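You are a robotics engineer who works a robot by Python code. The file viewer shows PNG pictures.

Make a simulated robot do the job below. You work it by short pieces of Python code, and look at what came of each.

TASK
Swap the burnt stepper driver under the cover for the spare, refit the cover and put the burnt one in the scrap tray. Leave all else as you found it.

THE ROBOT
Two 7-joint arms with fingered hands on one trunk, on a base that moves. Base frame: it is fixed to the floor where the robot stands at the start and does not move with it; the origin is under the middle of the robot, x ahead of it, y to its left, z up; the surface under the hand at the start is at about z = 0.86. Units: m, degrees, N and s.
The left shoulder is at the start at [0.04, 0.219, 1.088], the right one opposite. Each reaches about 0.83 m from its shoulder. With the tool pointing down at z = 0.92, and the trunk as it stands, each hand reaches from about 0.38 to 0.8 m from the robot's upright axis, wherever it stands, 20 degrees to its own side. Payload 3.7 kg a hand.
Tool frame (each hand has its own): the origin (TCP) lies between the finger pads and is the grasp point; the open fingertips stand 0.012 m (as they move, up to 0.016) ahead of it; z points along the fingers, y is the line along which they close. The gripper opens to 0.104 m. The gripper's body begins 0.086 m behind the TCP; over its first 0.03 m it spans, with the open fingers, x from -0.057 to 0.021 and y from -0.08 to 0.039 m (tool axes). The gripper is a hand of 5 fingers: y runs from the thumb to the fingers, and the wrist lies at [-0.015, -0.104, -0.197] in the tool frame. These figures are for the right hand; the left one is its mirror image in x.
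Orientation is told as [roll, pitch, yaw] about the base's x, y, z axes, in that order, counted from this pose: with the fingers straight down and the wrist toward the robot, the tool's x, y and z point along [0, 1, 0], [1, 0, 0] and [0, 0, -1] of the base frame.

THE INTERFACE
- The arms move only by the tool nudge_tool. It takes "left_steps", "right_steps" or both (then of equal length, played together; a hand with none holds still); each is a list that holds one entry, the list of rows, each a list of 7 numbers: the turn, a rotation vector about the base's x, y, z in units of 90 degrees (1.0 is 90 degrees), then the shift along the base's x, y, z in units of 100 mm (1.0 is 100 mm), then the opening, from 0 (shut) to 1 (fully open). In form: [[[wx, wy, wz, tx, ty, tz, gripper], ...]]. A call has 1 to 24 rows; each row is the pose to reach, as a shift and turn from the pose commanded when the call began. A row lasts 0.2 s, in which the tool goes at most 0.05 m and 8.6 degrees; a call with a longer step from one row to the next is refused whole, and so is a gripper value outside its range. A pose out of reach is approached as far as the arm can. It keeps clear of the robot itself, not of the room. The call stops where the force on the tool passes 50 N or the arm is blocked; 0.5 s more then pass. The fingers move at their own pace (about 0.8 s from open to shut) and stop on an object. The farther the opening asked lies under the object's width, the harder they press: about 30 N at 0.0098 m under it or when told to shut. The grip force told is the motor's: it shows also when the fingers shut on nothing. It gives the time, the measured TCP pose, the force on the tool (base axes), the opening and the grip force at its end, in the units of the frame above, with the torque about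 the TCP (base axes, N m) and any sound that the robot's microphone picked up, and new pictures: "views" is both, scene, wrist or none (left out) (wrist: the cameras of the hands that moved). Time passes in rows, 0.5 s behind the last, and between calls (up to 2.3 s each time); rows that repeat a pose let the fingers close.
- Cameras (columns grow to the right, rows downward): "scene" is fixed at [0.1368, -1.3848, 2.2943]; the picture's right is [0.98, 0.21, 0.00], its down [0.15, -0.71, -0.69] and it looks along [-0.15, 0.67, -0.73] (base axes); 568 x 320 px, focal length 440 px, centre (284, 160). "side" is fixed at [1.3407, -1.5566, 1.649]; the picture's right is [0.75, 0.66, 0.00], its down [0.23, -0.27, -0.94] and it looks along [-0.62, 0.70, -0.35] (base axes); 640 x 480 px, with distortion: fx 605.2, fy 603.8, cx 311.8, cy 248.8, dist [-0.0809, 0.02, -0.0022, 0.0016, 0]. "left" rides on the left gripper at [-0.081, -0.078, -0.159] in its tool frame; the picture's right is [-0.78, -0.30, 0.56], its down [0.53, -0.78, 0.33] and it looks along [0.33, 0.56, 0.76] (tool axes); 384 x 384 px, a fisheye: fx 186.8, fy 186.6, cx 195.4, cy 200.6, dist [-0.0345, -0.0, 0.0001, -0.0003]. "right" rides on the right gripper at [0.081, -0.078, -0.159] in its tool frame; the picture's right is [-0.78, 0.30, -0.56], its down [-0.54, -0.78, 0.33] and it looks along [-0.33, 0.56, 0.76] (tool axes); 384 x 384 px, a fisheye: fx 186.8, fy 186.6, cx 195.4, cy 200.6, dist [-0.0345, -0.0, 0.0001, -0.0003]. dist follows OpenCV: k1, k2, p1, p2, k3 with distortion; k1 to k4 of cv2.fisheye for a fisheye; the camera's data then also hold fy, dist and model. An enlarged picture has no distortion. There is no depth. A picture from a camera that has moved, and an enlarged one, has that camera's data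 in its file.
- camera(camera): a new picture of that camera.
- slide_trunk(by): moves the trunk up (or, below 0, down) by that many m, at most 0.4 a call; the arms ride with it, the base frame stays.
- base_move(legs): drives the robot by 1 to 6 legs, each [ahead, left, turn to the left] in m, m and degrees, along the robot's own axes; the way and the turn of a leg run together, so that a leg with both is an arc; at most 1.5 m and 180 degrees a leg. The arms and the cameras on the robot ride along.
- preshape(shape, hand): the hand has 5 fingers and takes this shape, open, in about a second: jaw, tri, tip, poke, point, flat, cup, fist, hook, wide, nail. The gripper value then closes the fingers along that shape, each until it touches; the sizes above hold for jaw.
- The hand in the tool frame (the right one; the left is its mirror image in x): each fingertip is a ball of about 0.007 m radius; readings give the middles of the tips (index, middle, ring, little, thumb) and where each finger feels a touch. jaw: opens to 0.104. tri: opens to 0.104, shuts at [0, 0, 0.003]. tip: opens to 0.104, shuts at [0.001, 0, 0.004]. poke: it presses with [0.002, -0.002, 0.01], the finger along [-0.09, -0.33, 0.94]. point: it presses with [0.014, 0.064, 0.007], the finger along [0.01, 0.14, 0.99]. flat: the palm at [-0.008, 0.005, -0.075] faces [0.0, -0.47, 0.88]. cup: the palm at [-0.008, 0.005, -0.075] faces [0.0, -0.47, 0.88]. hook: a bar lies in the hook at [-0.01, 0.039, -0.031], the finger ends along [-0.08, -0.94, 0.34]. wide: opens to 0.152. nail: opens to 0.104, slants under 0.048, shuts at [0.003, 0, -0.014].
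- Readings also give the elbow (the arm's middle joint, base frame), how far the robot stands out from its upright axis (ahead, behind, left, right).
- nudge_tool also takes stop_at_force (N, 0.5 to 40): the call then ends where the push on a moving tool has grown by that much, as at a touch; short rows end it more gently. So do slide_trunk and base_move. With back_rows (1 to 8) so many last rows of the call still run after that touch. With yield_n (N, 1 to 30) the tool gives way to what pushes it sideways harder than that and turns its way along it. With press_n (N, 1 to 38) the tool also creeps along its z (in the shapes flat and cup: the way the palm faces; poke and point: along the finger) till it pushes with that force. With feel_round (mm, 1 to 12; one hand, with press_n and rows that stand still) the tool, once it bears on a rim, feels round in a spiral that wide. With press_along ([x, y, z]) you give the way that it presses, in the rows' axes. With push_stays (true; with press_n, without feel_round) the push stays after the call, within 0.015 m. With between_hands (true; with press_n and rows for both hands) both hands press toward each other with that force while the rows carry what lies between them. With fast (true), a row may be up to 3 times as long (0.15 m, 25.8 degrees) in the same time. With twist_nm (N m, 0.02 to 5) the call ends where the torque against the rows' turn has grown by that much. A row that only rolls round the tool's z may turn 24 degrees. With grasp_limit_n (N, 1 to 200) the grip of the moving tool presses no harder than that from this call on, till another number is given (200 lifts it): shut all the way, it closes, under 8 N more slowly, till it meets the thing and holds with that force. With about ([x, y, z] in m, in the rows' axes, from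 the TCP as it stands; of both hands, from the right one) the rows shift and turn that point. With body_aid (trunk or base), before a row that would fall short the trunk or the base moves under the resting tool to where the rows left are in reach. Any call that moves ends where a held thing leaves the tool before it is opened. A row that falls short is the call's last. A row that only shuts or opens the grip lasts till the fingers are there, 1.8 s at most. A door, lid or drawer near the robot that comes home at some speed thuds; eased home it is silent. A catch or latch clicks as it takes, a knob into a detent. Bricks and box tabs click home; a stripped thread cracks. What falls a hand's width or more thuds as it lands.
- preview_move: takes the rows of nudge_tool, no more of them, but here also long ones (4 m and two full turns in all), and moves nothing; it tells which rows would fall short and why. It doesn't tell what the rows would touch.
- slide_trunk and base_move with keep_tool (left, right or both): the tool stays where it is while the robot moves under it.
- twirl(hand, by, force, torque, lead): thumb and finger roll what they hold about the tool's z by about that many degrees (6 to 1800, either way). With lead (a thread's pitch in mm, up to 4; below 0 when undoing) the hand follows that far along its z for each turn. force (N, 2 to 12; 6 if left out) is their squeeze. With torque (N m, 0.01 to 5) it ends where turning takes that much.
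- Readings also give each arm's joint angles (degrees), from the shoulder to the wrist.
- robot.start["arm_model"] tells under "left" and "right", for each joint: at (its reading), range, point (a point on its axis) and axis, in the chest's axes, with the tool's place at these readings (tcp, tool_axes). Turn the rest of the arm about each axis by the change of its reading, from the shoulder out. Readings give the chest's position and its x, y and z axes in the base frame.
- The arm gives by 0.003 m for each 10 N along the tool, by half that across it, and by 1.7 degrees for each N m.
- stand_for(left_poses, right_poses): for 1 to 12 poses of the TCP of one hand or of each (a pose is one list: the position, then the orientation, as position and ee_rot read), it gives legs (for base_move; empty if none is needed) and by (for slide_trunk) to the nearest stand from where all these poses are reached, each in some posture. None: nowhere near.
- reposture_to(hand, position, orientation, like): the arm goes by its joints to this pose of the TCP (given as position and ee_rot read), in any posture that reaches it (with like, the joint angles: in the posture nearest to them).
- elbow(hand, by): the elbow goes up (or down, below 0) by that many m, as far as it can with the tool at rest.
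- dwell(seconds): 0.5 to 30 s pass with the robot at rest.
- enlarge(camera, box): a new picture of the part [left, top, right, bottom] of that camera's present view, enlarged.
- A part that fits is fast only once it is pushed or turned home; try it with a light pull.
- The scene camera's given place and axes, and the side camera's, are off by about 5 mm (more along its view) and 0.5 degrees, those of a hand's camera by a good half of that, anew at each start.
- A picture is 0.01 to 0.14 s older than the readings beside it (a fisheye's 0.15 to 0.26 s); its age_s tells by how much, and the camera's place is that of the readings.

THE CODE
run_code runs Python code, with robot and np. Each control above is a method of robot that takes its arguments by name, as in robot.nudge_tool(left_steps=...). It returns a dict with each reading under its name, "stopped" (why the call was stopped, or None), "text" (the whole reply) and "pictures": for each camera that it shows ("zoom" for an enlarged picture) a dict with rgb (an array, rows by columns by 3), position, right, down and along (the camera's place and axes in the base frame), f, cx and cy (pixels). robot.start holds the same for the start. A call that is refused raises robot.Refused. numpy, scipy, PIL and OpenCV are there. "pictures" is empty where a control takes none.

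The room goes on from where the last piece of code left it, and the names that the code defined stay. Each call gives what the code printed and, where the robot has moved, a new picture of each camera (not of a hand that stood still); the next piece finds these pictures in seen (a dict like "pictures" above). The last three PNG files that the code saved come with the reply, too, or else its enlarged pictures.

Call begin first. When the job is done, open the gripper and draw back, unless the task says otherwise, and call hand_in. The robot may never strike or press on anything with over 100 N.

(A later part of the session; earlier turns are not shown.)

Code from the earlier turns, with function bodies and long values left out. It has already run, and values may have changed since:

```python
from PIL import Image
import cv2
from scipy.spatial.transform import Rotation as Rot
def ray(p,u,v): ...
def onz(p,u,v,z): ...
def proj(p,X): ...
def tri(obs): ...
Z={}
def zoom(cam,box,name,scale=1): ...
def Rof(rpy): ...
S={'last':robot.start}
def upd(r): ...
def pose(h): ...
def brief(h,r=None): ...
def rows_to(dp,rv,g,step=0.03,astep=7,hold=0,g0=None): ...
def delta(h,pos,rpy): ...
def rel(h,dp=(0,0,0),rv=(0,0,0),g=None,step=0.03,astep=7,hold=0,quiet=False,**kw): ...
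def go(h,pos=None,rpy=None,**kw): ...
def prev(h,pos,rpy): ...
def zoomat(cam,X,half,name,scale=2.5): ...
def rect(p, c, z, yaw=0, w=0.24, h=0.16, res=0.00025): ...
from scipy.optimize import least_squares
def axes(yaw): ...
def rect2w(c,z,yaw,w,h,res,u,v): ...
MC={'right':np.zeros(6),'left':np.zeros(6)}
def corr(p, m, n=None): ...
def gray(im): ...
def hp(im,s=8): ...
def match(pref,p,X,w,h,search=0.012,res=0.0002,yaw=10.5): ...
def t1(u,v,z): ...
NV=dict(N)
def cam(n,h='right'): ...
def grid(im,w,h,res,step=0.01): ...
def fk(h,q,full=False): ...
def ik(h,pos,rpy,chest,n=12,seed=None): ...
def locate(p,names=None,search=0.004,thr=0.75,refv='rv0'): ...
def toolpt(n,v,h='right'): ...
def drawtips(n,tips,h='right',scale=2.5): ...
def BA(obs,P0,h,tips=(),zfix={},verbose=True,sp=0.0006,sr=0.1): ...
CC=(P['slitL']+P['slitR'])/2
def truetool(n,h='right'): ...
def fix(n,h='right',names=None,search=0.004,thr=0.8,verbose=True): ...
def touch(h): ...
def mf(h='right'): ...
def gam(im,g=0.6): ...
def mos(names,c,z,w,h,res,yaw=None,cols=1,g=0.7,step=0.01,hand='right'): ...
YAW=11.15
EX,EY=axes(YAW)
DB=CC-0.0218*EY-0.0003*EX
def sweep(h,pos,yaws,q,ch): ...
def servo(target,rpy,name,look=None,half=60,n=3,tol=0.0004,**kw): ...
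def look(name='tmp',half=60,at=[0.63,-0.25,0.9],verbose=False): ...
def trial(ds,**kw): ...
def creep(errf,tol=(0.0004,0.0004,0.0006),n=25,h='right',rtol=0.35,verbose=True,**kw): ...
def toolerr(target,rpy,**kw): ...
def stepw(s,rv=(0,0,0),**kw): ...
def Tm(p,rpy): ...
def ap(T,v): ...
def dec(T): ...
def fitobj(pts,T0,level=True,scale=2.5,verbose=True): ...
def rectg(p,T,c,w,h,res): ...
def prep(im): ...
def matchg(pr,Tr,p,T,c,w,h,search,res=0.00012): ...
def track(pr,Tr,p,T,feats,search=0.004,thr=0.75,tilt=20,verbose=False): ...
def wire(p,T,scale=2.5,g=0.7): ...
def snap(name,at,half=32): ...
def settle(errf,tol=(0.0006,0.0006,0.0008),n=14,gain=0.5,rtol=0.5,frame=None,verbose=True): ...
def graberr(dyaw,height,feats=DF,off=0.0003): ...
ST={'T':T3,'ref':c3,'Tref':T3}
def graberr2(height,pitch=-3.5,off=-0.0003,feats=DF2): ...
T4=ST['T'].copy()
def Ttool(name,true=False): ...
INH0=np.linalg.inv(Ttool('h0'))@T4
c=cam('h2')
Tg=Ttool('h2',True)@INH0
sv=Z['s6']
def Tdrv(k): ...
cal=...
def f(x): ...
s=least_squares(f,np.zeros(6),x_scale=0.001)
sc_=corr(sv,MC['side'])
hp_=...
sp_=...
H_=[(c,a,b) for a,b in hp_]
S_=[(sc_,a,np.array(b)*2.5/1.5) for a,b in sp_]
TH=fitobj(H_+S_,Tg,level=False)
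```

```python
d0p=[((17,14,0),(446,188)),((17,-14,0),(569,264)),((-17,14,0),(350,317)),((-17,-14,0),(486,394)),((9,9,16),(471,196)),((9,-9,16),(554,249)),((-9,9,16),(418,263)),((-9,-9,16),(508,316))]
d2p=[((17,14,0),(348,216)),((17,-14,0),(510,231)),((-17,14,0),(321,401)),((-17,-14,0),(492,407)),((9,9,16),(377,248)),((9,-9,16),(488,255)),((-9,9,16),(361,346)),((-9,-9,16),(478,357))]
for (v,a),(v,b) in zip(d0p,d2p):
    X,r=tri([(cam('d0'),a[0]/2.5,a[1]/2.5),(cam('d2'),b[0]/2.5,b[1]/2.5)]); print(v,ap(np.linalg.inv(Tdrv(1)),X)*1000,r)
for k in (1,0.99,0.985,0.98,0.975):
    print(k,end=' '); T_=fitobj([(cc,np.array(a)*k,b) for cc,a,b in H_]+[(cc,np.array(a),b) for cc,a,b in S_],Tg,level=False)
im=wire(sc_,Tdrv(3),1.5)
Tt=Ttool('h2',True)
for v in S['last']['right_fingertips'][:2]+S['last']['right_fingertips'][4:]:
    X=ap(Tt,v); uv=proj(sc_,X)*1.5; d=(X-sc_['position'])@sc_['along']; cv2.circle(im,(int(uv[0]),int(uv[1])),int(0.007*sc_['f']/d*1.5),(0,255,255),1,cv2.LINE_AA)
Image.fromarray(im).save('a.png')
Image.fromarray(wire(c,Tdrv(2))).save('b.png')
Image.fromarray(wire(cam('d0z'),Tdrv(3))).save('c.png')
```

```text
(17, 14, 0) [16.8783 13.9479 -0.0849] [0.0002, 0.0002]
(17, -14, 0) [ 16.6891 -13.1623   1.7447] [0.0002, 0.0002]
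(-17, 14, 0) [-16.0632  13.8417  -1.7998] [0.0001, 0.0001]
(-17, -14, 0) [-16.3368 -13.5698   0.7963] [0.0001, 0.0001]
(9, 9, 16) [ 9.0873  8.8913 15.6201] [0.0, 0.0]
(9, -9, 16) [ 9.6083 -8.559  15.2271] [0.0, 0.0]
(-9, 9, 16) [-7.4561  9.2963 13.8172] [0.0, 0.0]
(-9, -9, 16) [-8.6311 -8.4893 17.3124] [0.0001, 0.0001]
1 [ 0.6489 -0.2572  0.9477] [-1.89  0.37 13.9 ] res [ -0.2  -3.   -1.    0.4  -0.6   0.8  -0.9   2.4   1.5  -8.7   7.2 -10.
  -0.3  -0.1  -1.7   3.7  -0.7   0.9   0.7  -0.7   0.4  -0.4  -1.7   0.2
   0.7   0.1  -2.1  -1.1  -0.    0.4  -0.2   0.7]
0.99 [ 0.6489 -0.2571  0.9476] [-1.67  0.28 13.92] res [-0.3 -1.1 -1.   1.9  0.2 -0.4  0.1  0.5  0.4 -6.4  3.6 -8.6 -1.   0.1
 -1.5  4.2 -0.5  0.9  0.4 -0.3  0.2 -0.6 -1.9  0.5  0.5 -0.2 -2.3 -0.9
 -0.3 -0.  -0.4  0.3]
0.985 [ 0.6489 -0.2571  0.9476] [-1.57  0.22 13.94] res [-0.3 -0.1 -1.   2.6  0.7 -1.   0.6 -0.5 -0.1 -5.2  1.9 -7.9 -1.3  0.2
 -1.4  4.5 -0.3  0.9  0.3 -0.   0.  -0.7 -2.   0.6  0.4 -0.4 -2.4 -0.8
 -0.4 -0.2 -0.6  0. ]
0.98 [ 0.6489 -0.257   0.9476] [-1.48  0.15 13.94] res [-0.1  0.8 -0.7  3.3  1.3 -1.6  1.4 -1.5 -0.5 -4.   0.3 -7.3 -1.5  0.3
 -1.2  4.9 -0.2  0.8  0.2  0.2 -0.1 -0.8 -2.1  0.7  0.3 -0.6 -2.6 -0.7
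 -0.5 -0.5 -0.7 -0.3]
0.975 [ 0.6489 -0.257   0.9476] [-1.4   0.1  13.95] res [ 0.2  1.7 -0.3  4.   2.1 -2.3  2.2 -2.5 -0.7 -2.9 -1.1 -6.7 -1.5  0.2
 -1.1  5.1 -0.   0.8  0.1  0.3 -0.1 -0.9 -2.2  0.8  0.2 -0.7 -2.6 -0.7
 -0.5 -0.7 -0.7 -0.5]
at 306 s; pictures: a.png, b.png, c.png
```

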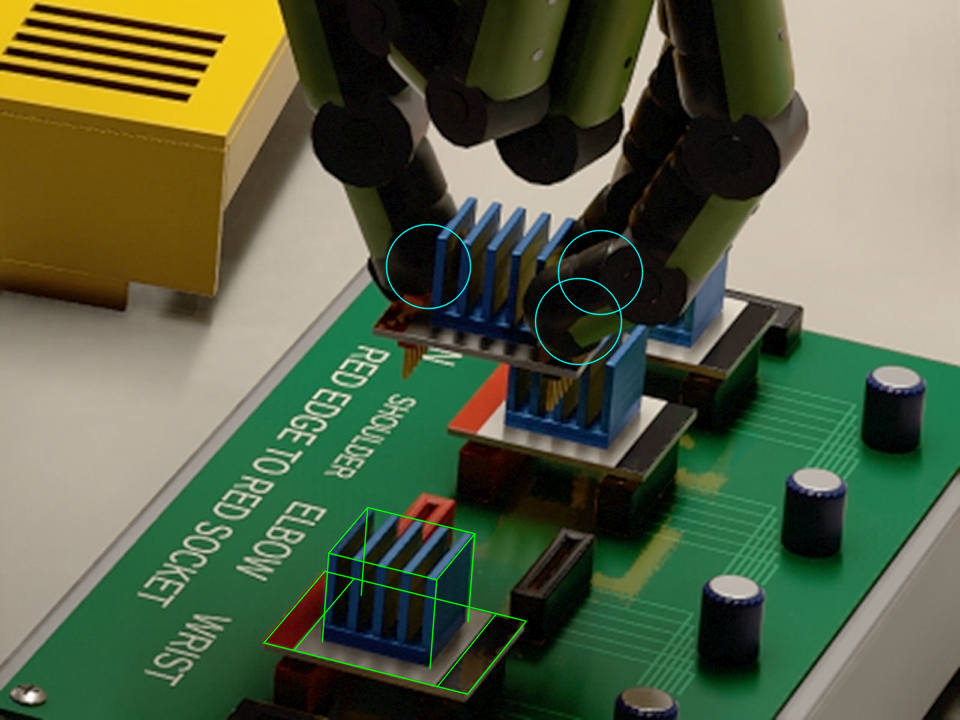

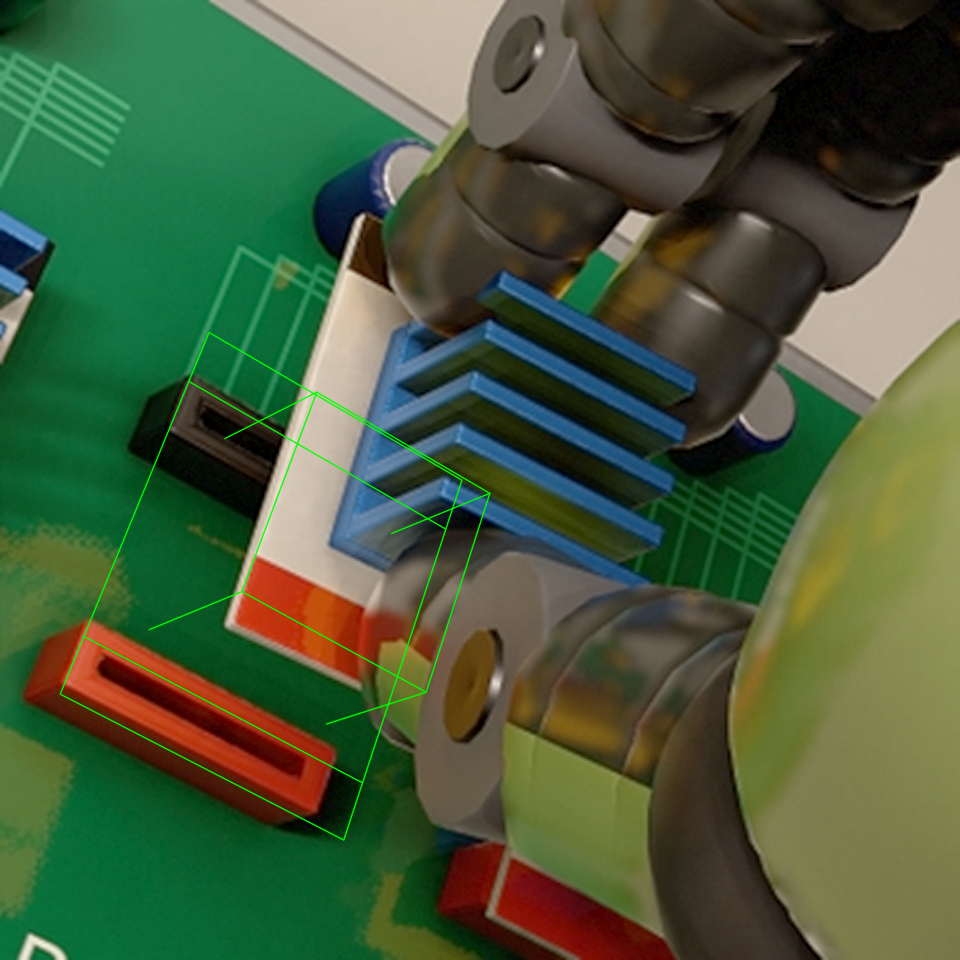

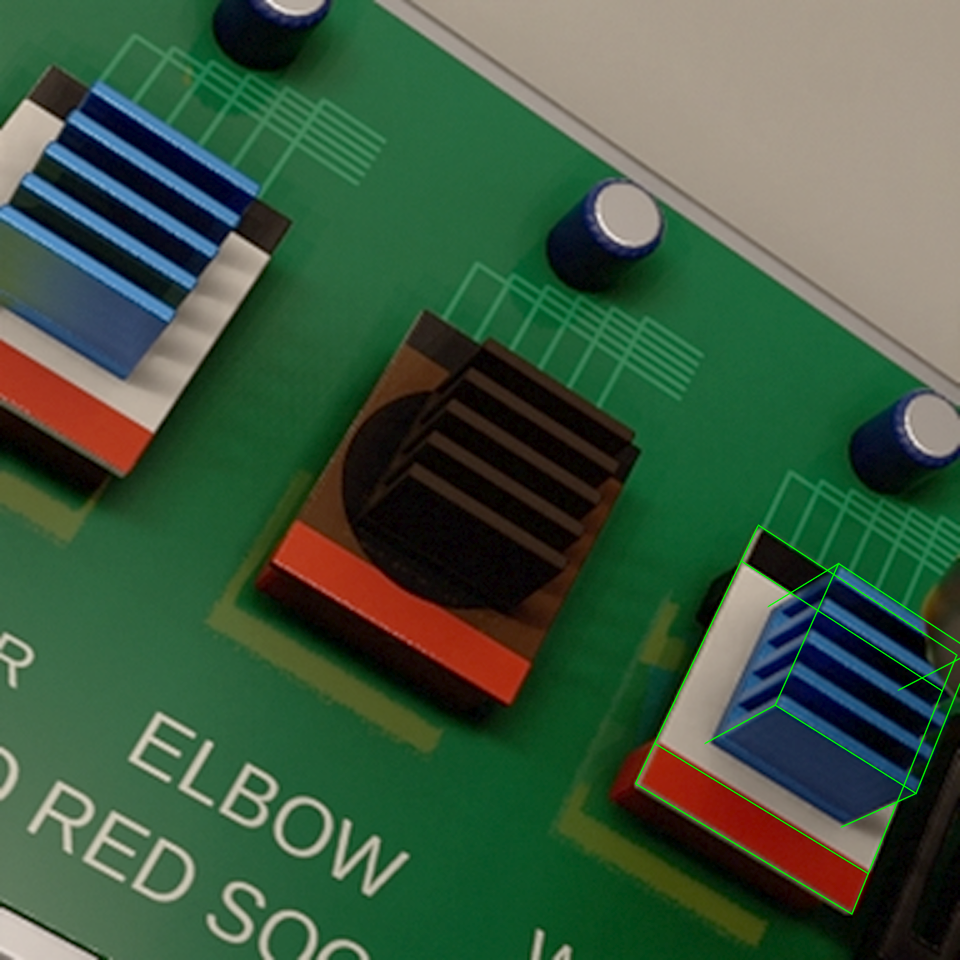

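```python
KS=np.array([0.977,0.977,0.975])
def f(x):
    q=corr(sv,x); return np.concatenate([proj(q,ap(Tdrv(k),KS*np.array(v)/1000))*1.5-uv for k,v,uv in cal]+[x[:3]/0.008,x[3:]/np.radians(0.5)])
s=least_squares(f,np.zeros(6),x_scale=0.001); MC['side']=s.x; print(s.x[:3]*1000,np.degrees(s.x[3:]),np.round(s.fun[:-6],1))
sc_=corr(sv,MC['side'])
H_=[(c,KS*np.array(a),b) for a,b in hp_]; S_=[(sc_,KS*np.array(a),np.array(b)*2.5/1.5) for a,b in sp_]
fitobj(H_,Tg,level=False); TH=fitobj(H_+S_,Tg,level=False)
INH=np.linalg.inv(Ttool('h2',True))@TH; REFH=c; TREFH=TH.copy()
def wire(p,T,scale=2.5,g=0.7,pins=True,im=None,col=(0,255,0)):
    if im is None: im=gam(cv2.resize(p['rgb'],None,fx=scale,fy=scale,interpolation=cv2.INTER_CUBIC),g)
    def L(a,b):
        a=proj(p,ap(T,KS*np.array(a)/1000))*scale-.5; b=proj(p,ap(T,KS*np.array(b)/1000))*scale-.5
        cv2.line(im,tuple((a*16).astype(int)),tuple((b*16).astype(int)),col,1,cv2.LINE_AA,4)
    for x in (-17,-12,12,17): L((x,-14,0),(x,14,0))
    for y in (-14,14): L((-17,y,0),(17,y,0))
    for s in (-9,9): L((s,-9,16),(s,9,16)); L((-9,s,16),(9,s,16))
    if pins:
        for x in (-12.2,12.2): L((x,-9.5,-10),(x,9.5,-10))
    return im
def drverr(dz,verbose=False):
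    def f():
        look('w'); Td=Ttool('w',True)@INH; goal=Tm(DB+[0,0,dz],[0,0,YAW])
        Tt=Ttool('w',True); Tgoal=goal@np.linalg.inv(INH); ST['Td']=Td
        return Tgoal[:3,3]-Tt[:3,3],Rot.from_matrix(Tgoal[:3,:3]@Tt[:3,:3].T).as_rotvec(degrees=True)
    return f
FB=np.array([EX,EY,[0,0,1]]).T
settle(drverr(0.024),tol=(0.002,0.002,0.003),rtol=0.4)
settle(drverr(0.0115),tol=(0.0008,0.0008,0.0012),rtol=0.4,frame=FB)
def both(T,at=None):
    c=snap('hz',T[:3,3]+[0,0,0.002]); NV['hz']=NV['w']; c=cam('hz')
    p=robot.camera(camera='side')['pictures']['side']; u,v=proj(corr(p,MC['side']),T[:3,3])
    z=robot.enlarge(camera='side',box=[int(u-24),int(v-18),int(u+24),int(v+18)])['pictures']['zoom']; s_=corr(z,MC['side'])
    Image.fromarray(wire(c,T)).save('a.png'); Image.fromarray(wire(s_,T,1.5,g=0.55)).save('b.png')
    return c,s_
c5,s5=both(ST['Td']); print(dec(ST['Td']),DB)
```

```text
[ 7.799  -0.4177 22.2947] [ 0.4441 -0.2021  0.0045] [ 0.9  2.5 -1.8  1.2  0.8 -2.3  1.  -2.1 -0.8 -1.8 -0.2 -3.2 -1.   3.3
  0.3  2.7  0.8  1.6  1.  -2.1 -0.8  1.7 -0.3 -1.4]
[ 0.6483 -0.2567  0.9482] [-0.42 -0.09 13.8 ] res [ 0.2  0.6 -0.6  3.3 -0.2 -1.1 -0.6 -0.8  1.8 -0.9  0.1 -2.3 -0.2  3.9]
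[ 0.6489 -0.2571  0.9472] [-0.75  0.26 13.66] res [ 0.2  3.2 -0.4  5.4  0.9 -1.6  0.8 -1.9  0.5 -0.4 -1.7 -2.5 -0.8  2.1
  1.   2.9 -1.  -0.6  1.7  0.2  1.4 -1.  -1.3  0.9  1.  -0.7 -2.1 -0.5
 -0.1 -0.5 -0.6 -0.2]
  err [  2.21  -3.4  -11.  ] [ 0.79 -0.09 -2.51]
  err [ 1.83 -2.29 -3.58] [ 0.12 -0.1  -0.16]
  err [0.13 0.03 2.29] [ 0.17 -0.13 -0.29]
  err [  0.13  -0.   -10.21] [ 0.17 -0.13 -0.29]
  err [1.51 0.71 0.14] [ 0.12 -0.13 -0.27]
  err [-0.3   0.98 -0.25] [ 0.13 -0.11 -0.27]
  err [-0.31  0.98 -0.21] [ 0.13 -0.11 -0.27]
  err [-0.59  0.5  -0.13] [ 0.14 -0.11 -0.27]
(array([ 0.6518, -0.2606,  0.9238]), array([-0.1166,  0.1317, 11.4216])) [ 0.6511 -0.2602  0.9122]
at 316 s; pictures: scene, right, side, a.png, b.png
```

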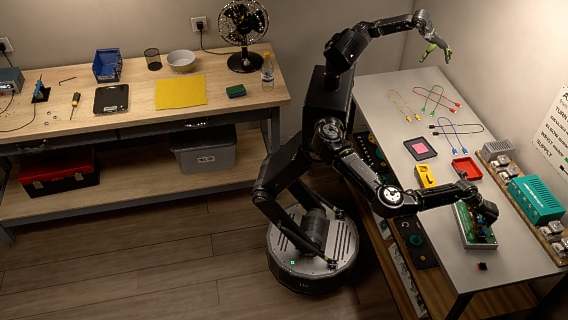

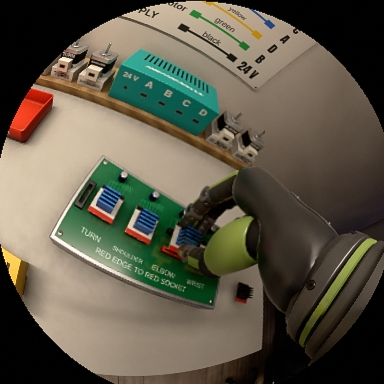

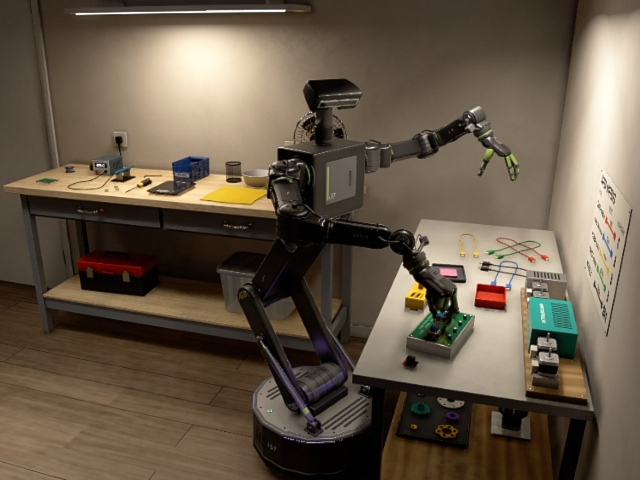

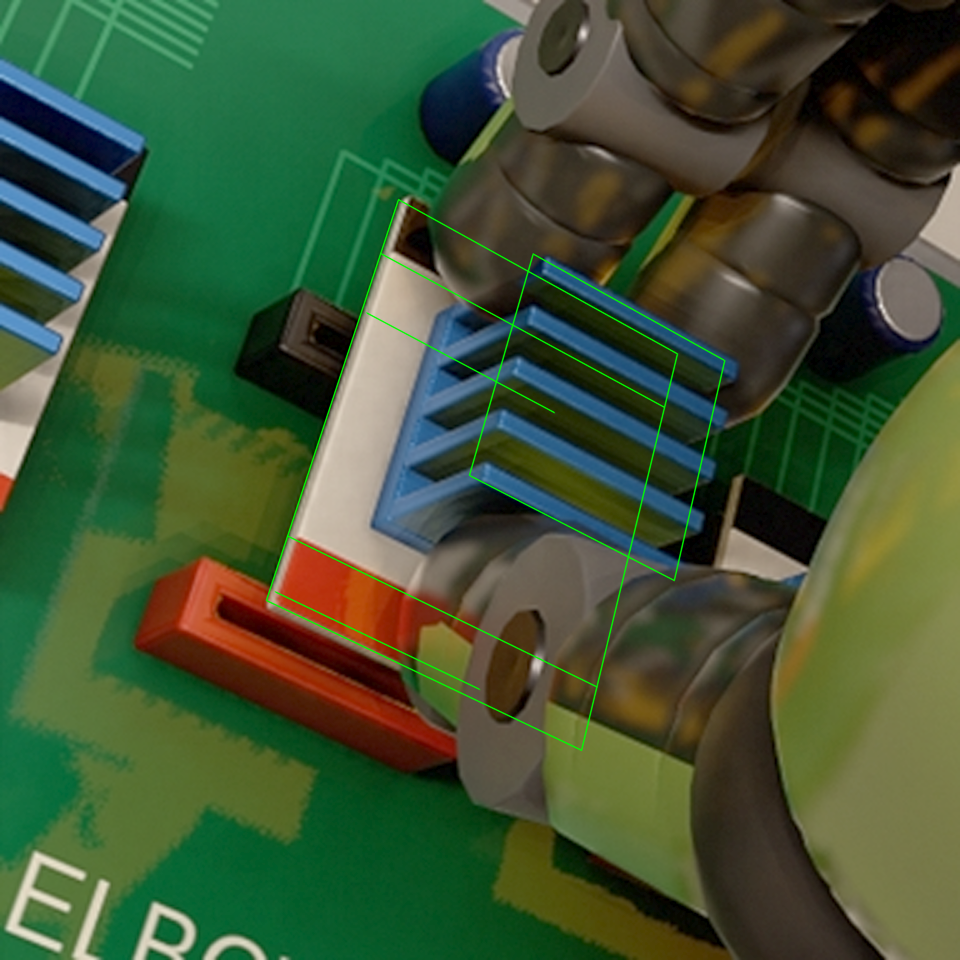

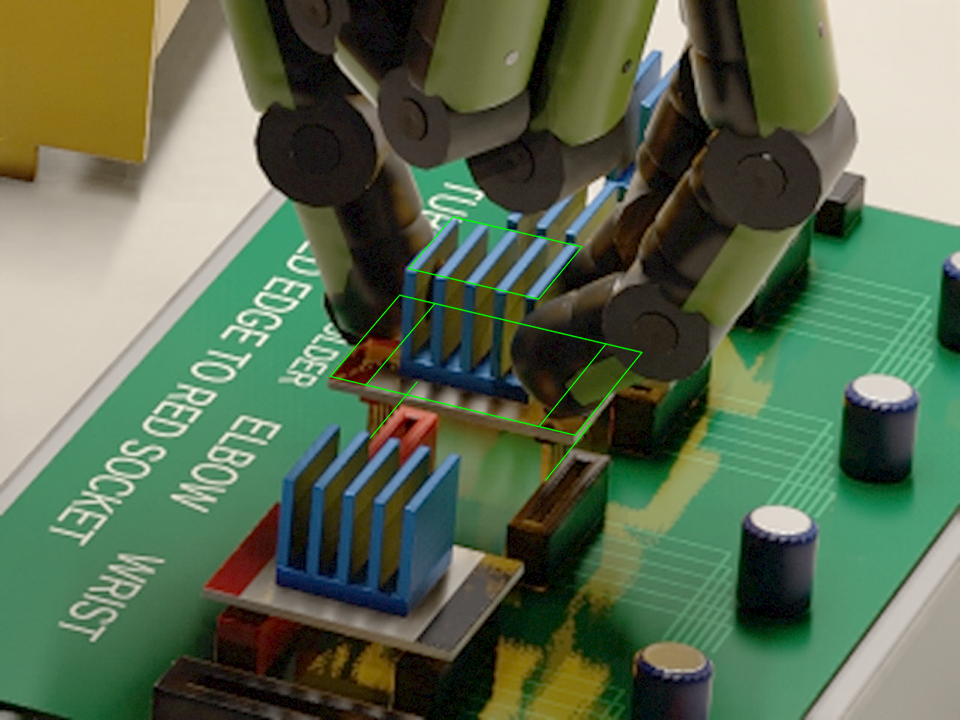

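```python
hp_=[((17,14,0),(410,196)),((12,14,0),(393,249)),((-12,14,0),(296,538)),((-17,14,0),(276,603)),((9,9,16),(545,256)),((9,-9,16),(737,366)),((-9,9,16),(482,474))]
sp_=[((-17,-14,0),(330,379)),((17,-14,0),(574,438)),((-8.25,-9,16),(411,270)),((-8.25,9,16),(456,223)),((0,-9,16),(472,285)),((0,9,16),(517,235)),((4.1,-9,16),(501,292)),((8.25,9,16),(578,248))]
H_=[(c5,KS*np.array(a),b) for a,b in hp_]; S_=[(s5,KS*np.array(a),np.array(b)*2.5/1.5) for a,b in sp_]
fitobj(H_,ST['Td'],level=False); TH=fitobj(H_+S_,ST['Td'],level=False)
print('pin middle off',FB.T@(ap(TH,[0,0,-0.01])-DB)*1000)
INH=np.linalg.inv(Ttool('w',True))@TH; REFH=c5; TREFH=TH.copy()
Image.fromarray(wire(c5,TH)).save('a.png'); Image.fromarray(wire(s5,TH,1.5,g=0.55)).save('b.png')
```

```text
[ 0.6514 -0.2608  0.9253] [ 0.56 -0.52 11.34] res [-0.1  0.9 -1.2  2.3  0.6 -1.3 -1.1 -1.3  1.8 -0.6  0.7 -2.2 -0.5  5.4]
[ 0.6522 -0.2614  0.9239] [-0.22 -0.29 10.93] res [ 1.5  4.8  0.3  5.5  1.9 -2.3  0.1 -3.2 -0.1  0.6 -1.5 -1.4 -2.9  3.2
 -0.8 -0.1  0.2 -1.6  2.7  3.2  3.2 -3.9 -0.1  1.2 -0.3 -1.3  0.8  1.
 -3.4 -0.4]
pin middle off [ 0.8565 -1.4177  1.7177]
at 316 s; pictures: a.png, b.png
```

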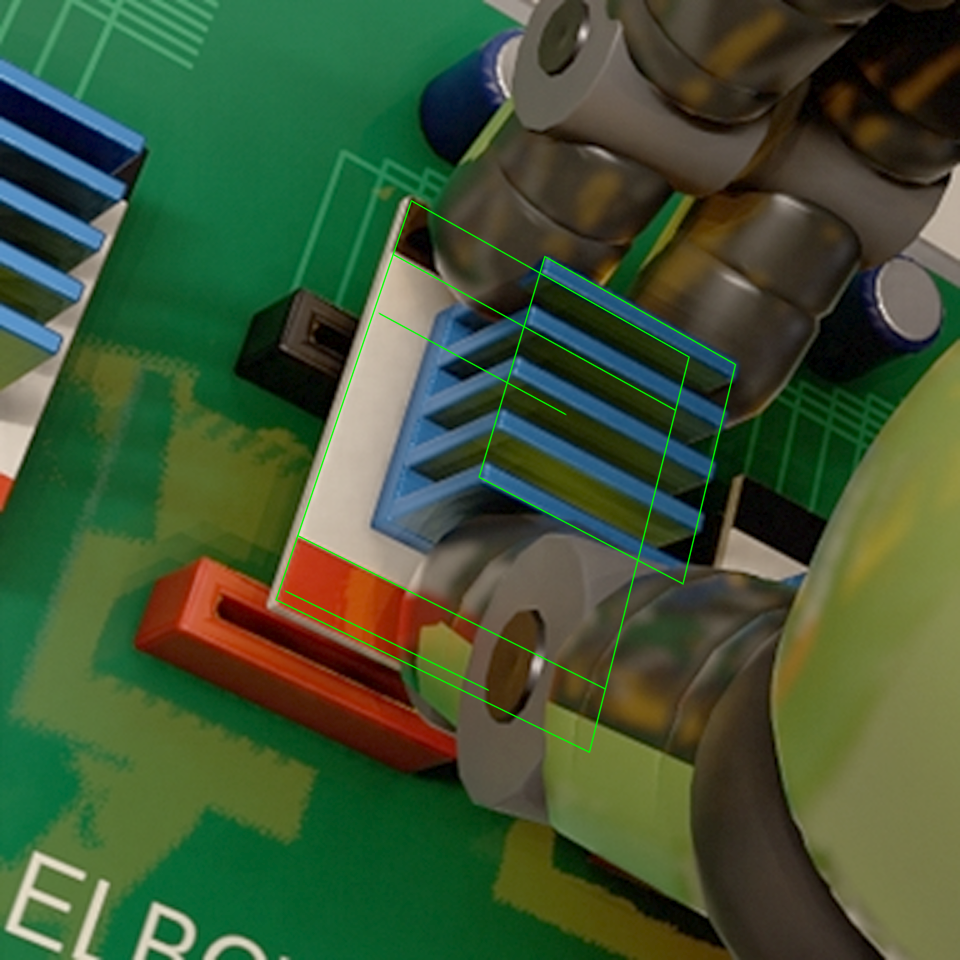

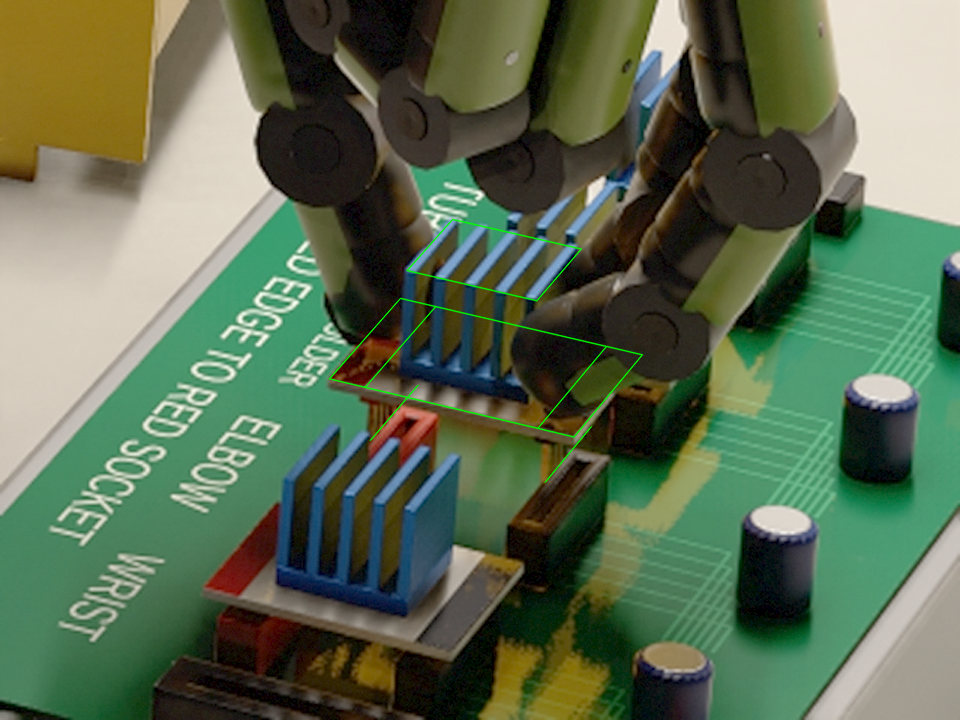

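```python
def pinpos():
    look('w'); Td=Ttool('w',True)@INH; ST['Td']=Td
    return FB.T@(Td[:3,3]+0.01*(np.array([0,0,1])-Td[:3,2])-DB)
cum=np.zeros(3); samples=[pinpos()]
def stepdown(dz,**kw):
    global cum
    est=np.mean(samples[-8:],0)+cum
    s=np.array([-est[0],-est[1],dz])
    r=rel('right',FB@s,hold=3,quiet=True,**kw); upd(robot.dwell(seconds=0.5)); cum=cum+s
    p=pinpos(); F=mf()
    if np.linalg.norm(F)<0.8: samples.append(p-cum)
    print(np.round(s*1000,2),'pins',np.round(p*1000,2),'F',FB.T@F,r['stopped'],r.get('heard'))
    return p,F
for dz in (0.001,-0.001,0.001,-0.001,-0.001,-0.001,-0.001,-0.001,-0.001,-0.001,-0.001,-0.001):
    p,F=stepdown(dz)
    if F[2]>1.5 or p[2]<0.004: break
c5,s5=both(ST['Td']); touch('right')
```

```text
[-0.86  1.42  1.  ] pins [-1.32 -0.72 12.95] F [ 0.0183  0.455  -0.28  ] None None
[ 0.66  0.36 -1.  ] pins [ 0.24  0.96 12.68] F [-0.0695  0.3195  0.12  ] None None
[-0.08 -0.32  1.  ] pins [-0.4  -0.59 11.93] F [ 0.0437 -0.1921 -0.28  ] None None
[ 0.1   0.15 -1.  ] pins [-0.88 -0.48 11.38] F [ 0.0235  0.0158 -0.29  ] None None
[ 0.18  0.1  -1.  ] pins [ 1.21  0.93 11.06] F [ 0.2474 -0.0895 -0.19  ] None None
[-0.2  -0.16 -1.  ] pins [2.04 1.8  8.3 ] F [-0.1863 -0.0142 -0.24  ] None None
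[-0.29 -0.26 -1.  ] pins [ 0.91 -1.56  9.04] F [ 0.1173  0.1298 -0.1   ] None None
[-0.11  0.19 -1.  ] pins [-0.91 -0.28  8.27] F [ 0.3266  0.3127 -0.22  ] None None
[ 0.14  0.04 -1.  ] pins [ 0.32 -2.02  5.53] F [-0.0518 -0.4179  0.    ] None None
[-0.15  0.18 -1.  ] pins [ 0.14 -0.17  5.89] F [ 0.2127 -0.3171  0.16  ] None None
[-0.04  0.13 -1.  ] pins [2.03 0.43 6.42] F [ 0.3739  0.2423 -0.06  ] None None
[-0.35 -0.08 -1.  ] pins [0.74 0.26 3.17] F [ 0.1045 -0.9175  0.09  ] None None
   left_mean force: [0.07, 0.09, 0.15]
   right_mean force: [0.28, -0.88, 0.09]
   right_fingertips: [[0.0088, 0.012, 0.0045], [-0.0091, 0.0106, 0.004], [-0.0252, -0.0036, -0.0657], [-0.0369, -0.0053, -0.0709], [-0.0008, -0.0157, 0.0026]]
   right_touch: [[0.0091, 0.0075, 0.0041], [-0.0087, 0.0076, 0.0025], -, -, [0.0002, -0.0109, 0.0029]]
at 333 s; pictures: scene, right, side, a.png, b.png
```

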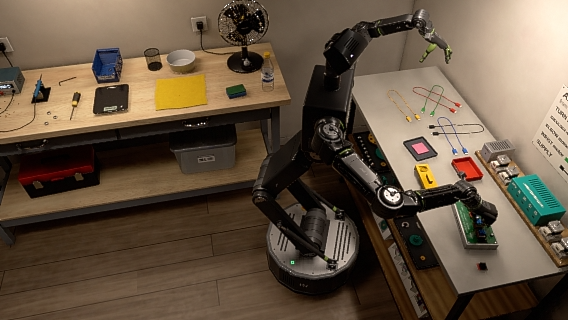

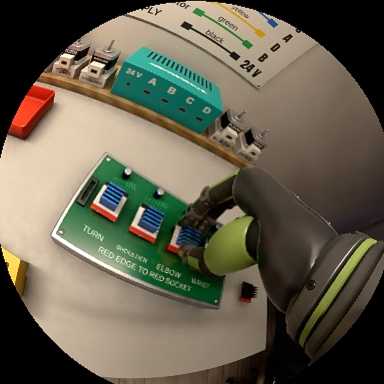

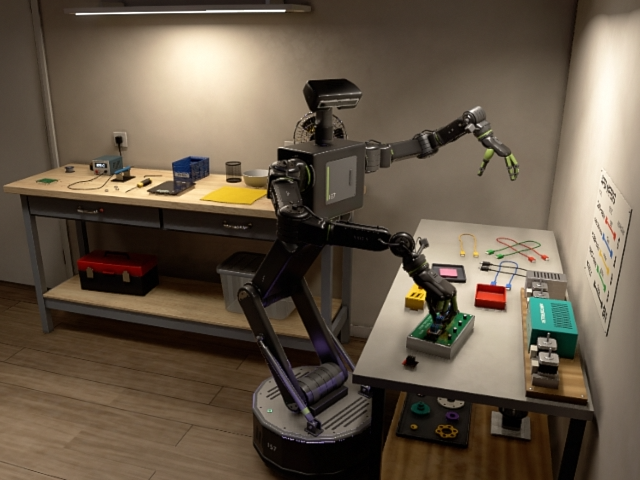

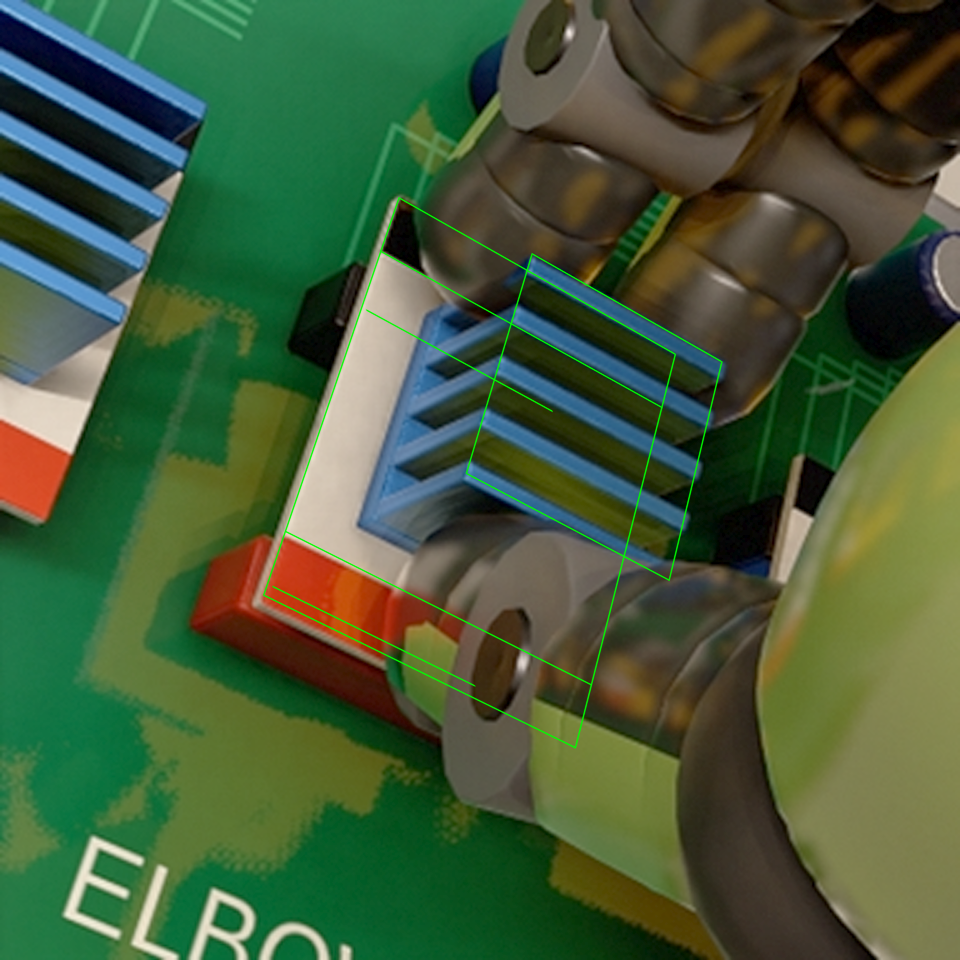

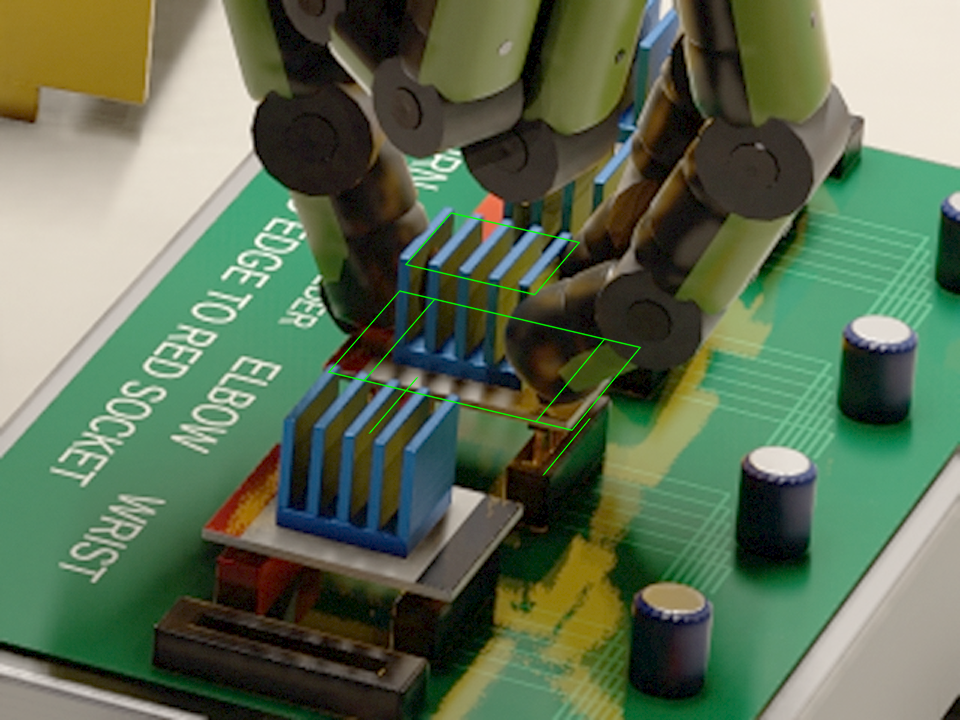

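```python
for i in range(6):
    F=mf(); lat=np.clip(F[:2]*0.0001,-0.0004,0.0004)
    r=rel('right',[lat[0],lat[1],-0.001],hold=3,quiet=True); h=r.get('heard'); F=mf(); r2=upd(robot.dwell(seconds=0.5))
    print('pins',np.round(pinpos()*1000,2),'F',FB.T@mf(),r['stopped'],h,r2.get('heard'))
    if mf()[2]>3: break
c5,s5=both(ST['Td']); touch('right')
```

```text
pins [ 0.9  -1.08  5.13] F [ 0.0789 -0.1684 -0.18  ] None None None
pins [-0.41  0.75  2.25] F [ 0.2136 -1.3467  0.08  ] None None None
pins [-1.07 -2.14  1.94] F [ 1.3357 -0.0492  0.41  ] None None None
pins [-3.08 -0.09 -0.42] F [-0.0977  0.59   -0.06  ] None None None
pins [-1.13 -0.46  1.  ] F [ 0.3619 -0.3873  0.58  ] None None None
pins [-1.05 -0.69  0.88] F [-0.1734  0.3094  2.26  ] None snap None
   left_mean force: [0.41, 0.06, -0.09]
   right_mean force: [-0.23, 0.27, 2.26]
   right_fingertips: [[0.0088, 0.012, 0.0045], [-0.0087, 0.0125, 0.0038], [-0.0252, -0.0036, -0.0657], [-0.0369, -0.0053, -0.0709], [0.0, -0.0148, 0.0035]]
   right_touch: [[0.0089, 0.0071, 0.0032], [-0.0072, 0.0088, 0.0042], -, -, [0.0014, -0.012, 0.0049]]
at 341 s; pictures: scene, right, side, a.png, b.png
```

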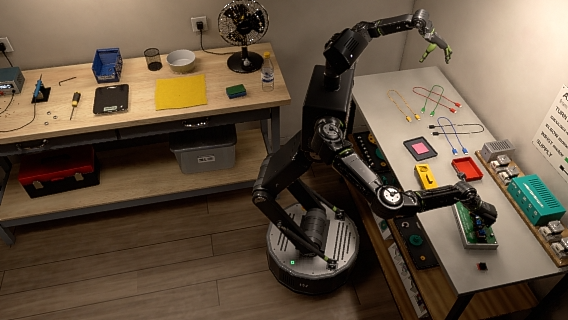

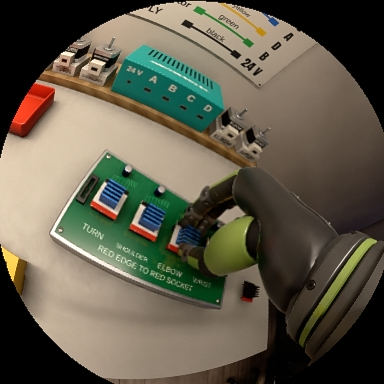

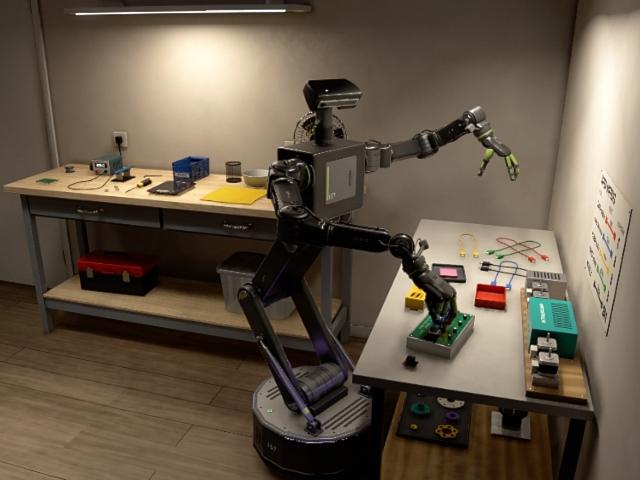

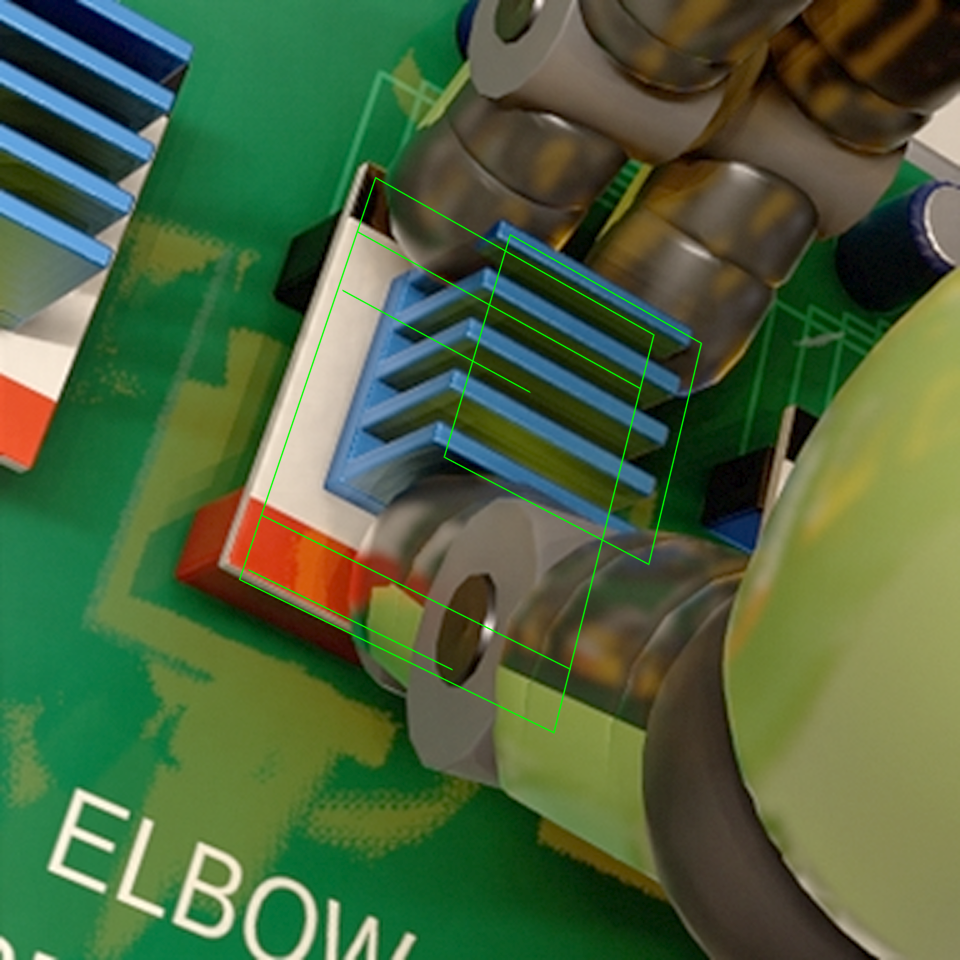

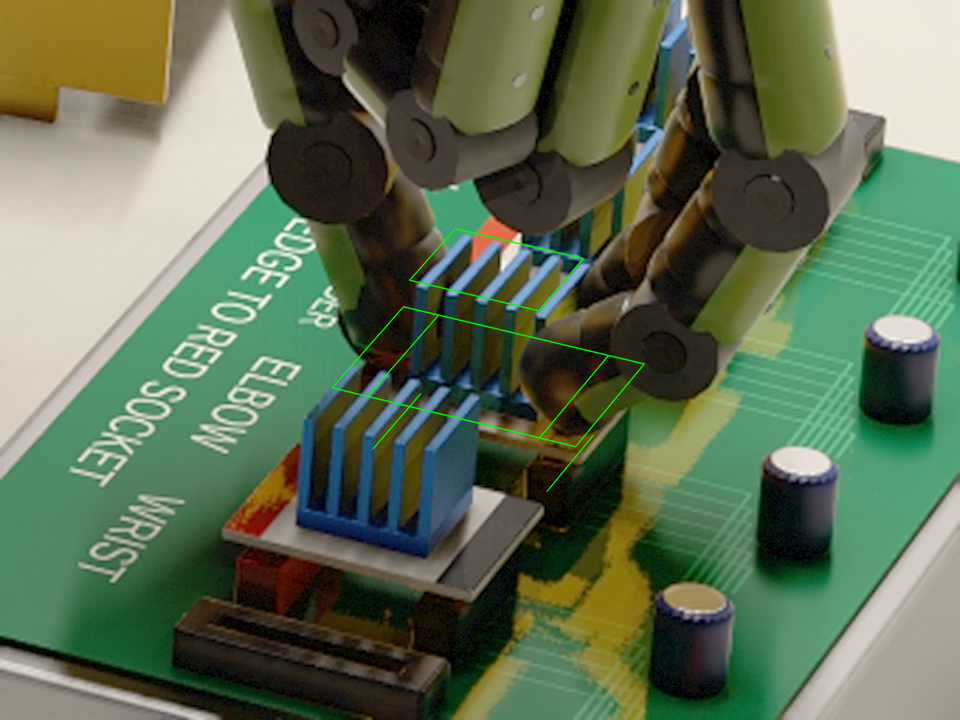

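```python
r=rel('right',[0,0,-0.003],step=0.0005,hold=2,stop_at_force=5); rel('right',hold=3); print(mf())
for i in range(8):
    r=rel('right',[0,0,0.0006],hold=3,quiet=True); print(mf(),r.get('heard'),pose('right')[0])
    if mf()[2]<-1.8: break
```

```text
right t 343.5 pos [0.6536, -0.2611, 0.9221] rot [0.5, -3.3, 8.5] F [0.0, 0.2, 1.8] T [0.01, 0.08, -0.01] op 0.0121 gf 15.7 stop stopped in row 8 (right hand): the force on the tool changed by as much as was asked; the commanded pose now lies on the row's line, as far along as the tool got
    right_touch [[0.008, 0.0078, 0.0044], [-0.0091, 0.0078, 0.0043], None, None, [0.0002, -0.012, 0.0047]]
right t 344.3 pos [0.6536, -0.2611, 0.9221] rot [0.5, -3.3, 8.5] F [-0.9, 0.0, -0.6] T [0.01, 0.03, 0.0] op 0.0121 gf 15.7 stop None
    right_touch [[0.0075, 0.0084, 0.0045], [-0.0091, 0.0085, 0.0044], None, None, [-0.0002, -0.0117, 0.0048]]
[-0.6   0.33  0.79]
[-0.13 -0.18  0.26] None [ 0.6536 -0.261   0.9221]
[-0.32 -0.86  0.47] None [ 0.6536 -0.261   0.9221]
[ 1.85 -0.68 -1.76] None [ 0.6534 -0.2609  0.9221]
[ 0.94 -0.43 -3.83] None [ 0.6536 -0.261   0.9222]
at 348 s; pictures: scene, side
```

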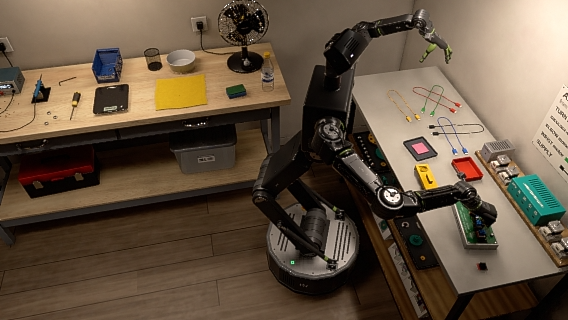

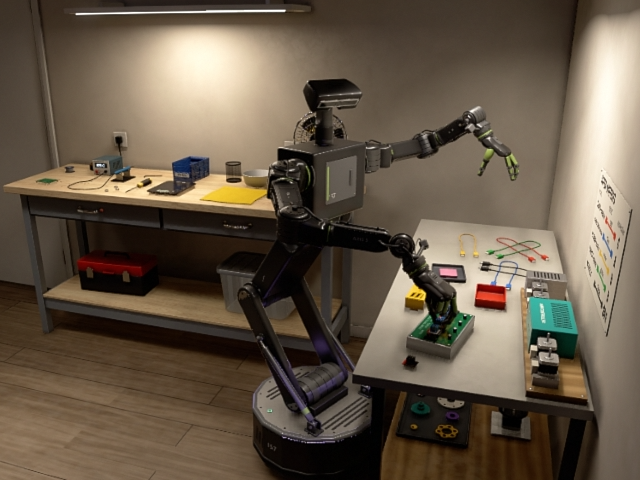

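```python
r=rel('right',[0,0,-0.0018],hold=3); print(mf())
rel('right',g=0.33,hold=5)
rel('right',[0,0,0.05],step=0.008)
go('right',[0.61,-0.30,1.0],[0,0,YAW],hold=2); upd(robot.dwell(seconds=0.6))
zoomat('right',[0.63,-0.25,0.9],55,'n0'); fix('n0')
go('right',[0.57,-0.28,0.985],[0,-20,YAW],hold=2); upd(robot.dwell(seconds=0.6))
zoomat('right',[0.63,-0.25,0.9],55,'n1'); fix('n1')
Image.fromarray(mos(['n0','n1'],CC,0.9122,0.2,0.07,0.00016)).save('a.png')
zoom('side',[410,295,480,345],'s6',1.5)
```

```text
right t 348.8 pos [0.6536, -0.2609, 0.9222] rot [0.5, -3.5, 8.5] F [-1.4, -1.4, -0.3] T [-0.04, 0.03, 0.01] op 0.0121 gf 16.0 stop None
    right_touch [[0.0075, 0.0078, 0.0041], [-0.0095, 0.0081, 0.0042], None, None, [0.0003, -0.011, 0.0045]]
[-0.63 -0.99 -1.07]
right t 351.0 pos [0.6546, -0.26, 0.9222] rot [0.5, -3.5, 8.5] F [-0.2, -0.5, -0.5] T [0.03, 0.03, -0.01] op 0.0343 gf 0.2 stop None
right t 352.7 pos [0.6554, -0.2603, 0.9725] rot [0.5, -3.5, 8.5] F [0.3, 0.3, -0.3] T [0.04, -0.02, -0.01] op 0.0343 gf 0.0 stop None
right t 353.9 pos [0.6092, -0.3017, 0.9997] rot [0.1, 0.0, 11.2] F [0.1, -0.3, -0.5] T [-0.01, -0.03, 0.0] op 0.0343 gf 0.0 stop None
n0 2.84 times; it has an f, cx and cy of its own (384, 384, 3)
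n0 6 marks, corr [-1.2097 -0.255   0.6467] [-0.0522  0.0288  0.0121] res 0.059598146966777676 tool [ 0.6079 -0.3021  1.0006] [ 0.05  0.04 11.21]
right t 355.7 pos [0.571, -0.278, 0.9856] rot [-0.1, -20.1, 10.9] F [-0.2, 0.7, -0.4] T [0.0, 0.04, 0.01] op 0.0343 gf 0.0 stop None
n1 2.94 times; it has an f, cx and cy of its own (384, 384, 3)
n1 6 marks, corr [0.3097 1.3889 0.5116] [ 0.0307 -0.0411  0.0453] res 0.011072124819463625 tool [ 0.5695 -0.2768  0.987 ] [ -0.08 -20.05  11.04]
s6 9.01 times; it has an f, cx and cy of its own (480, 640, 3)
at 356 s; pictures: scene, right, side, n1.png, a.png, s6.png
```

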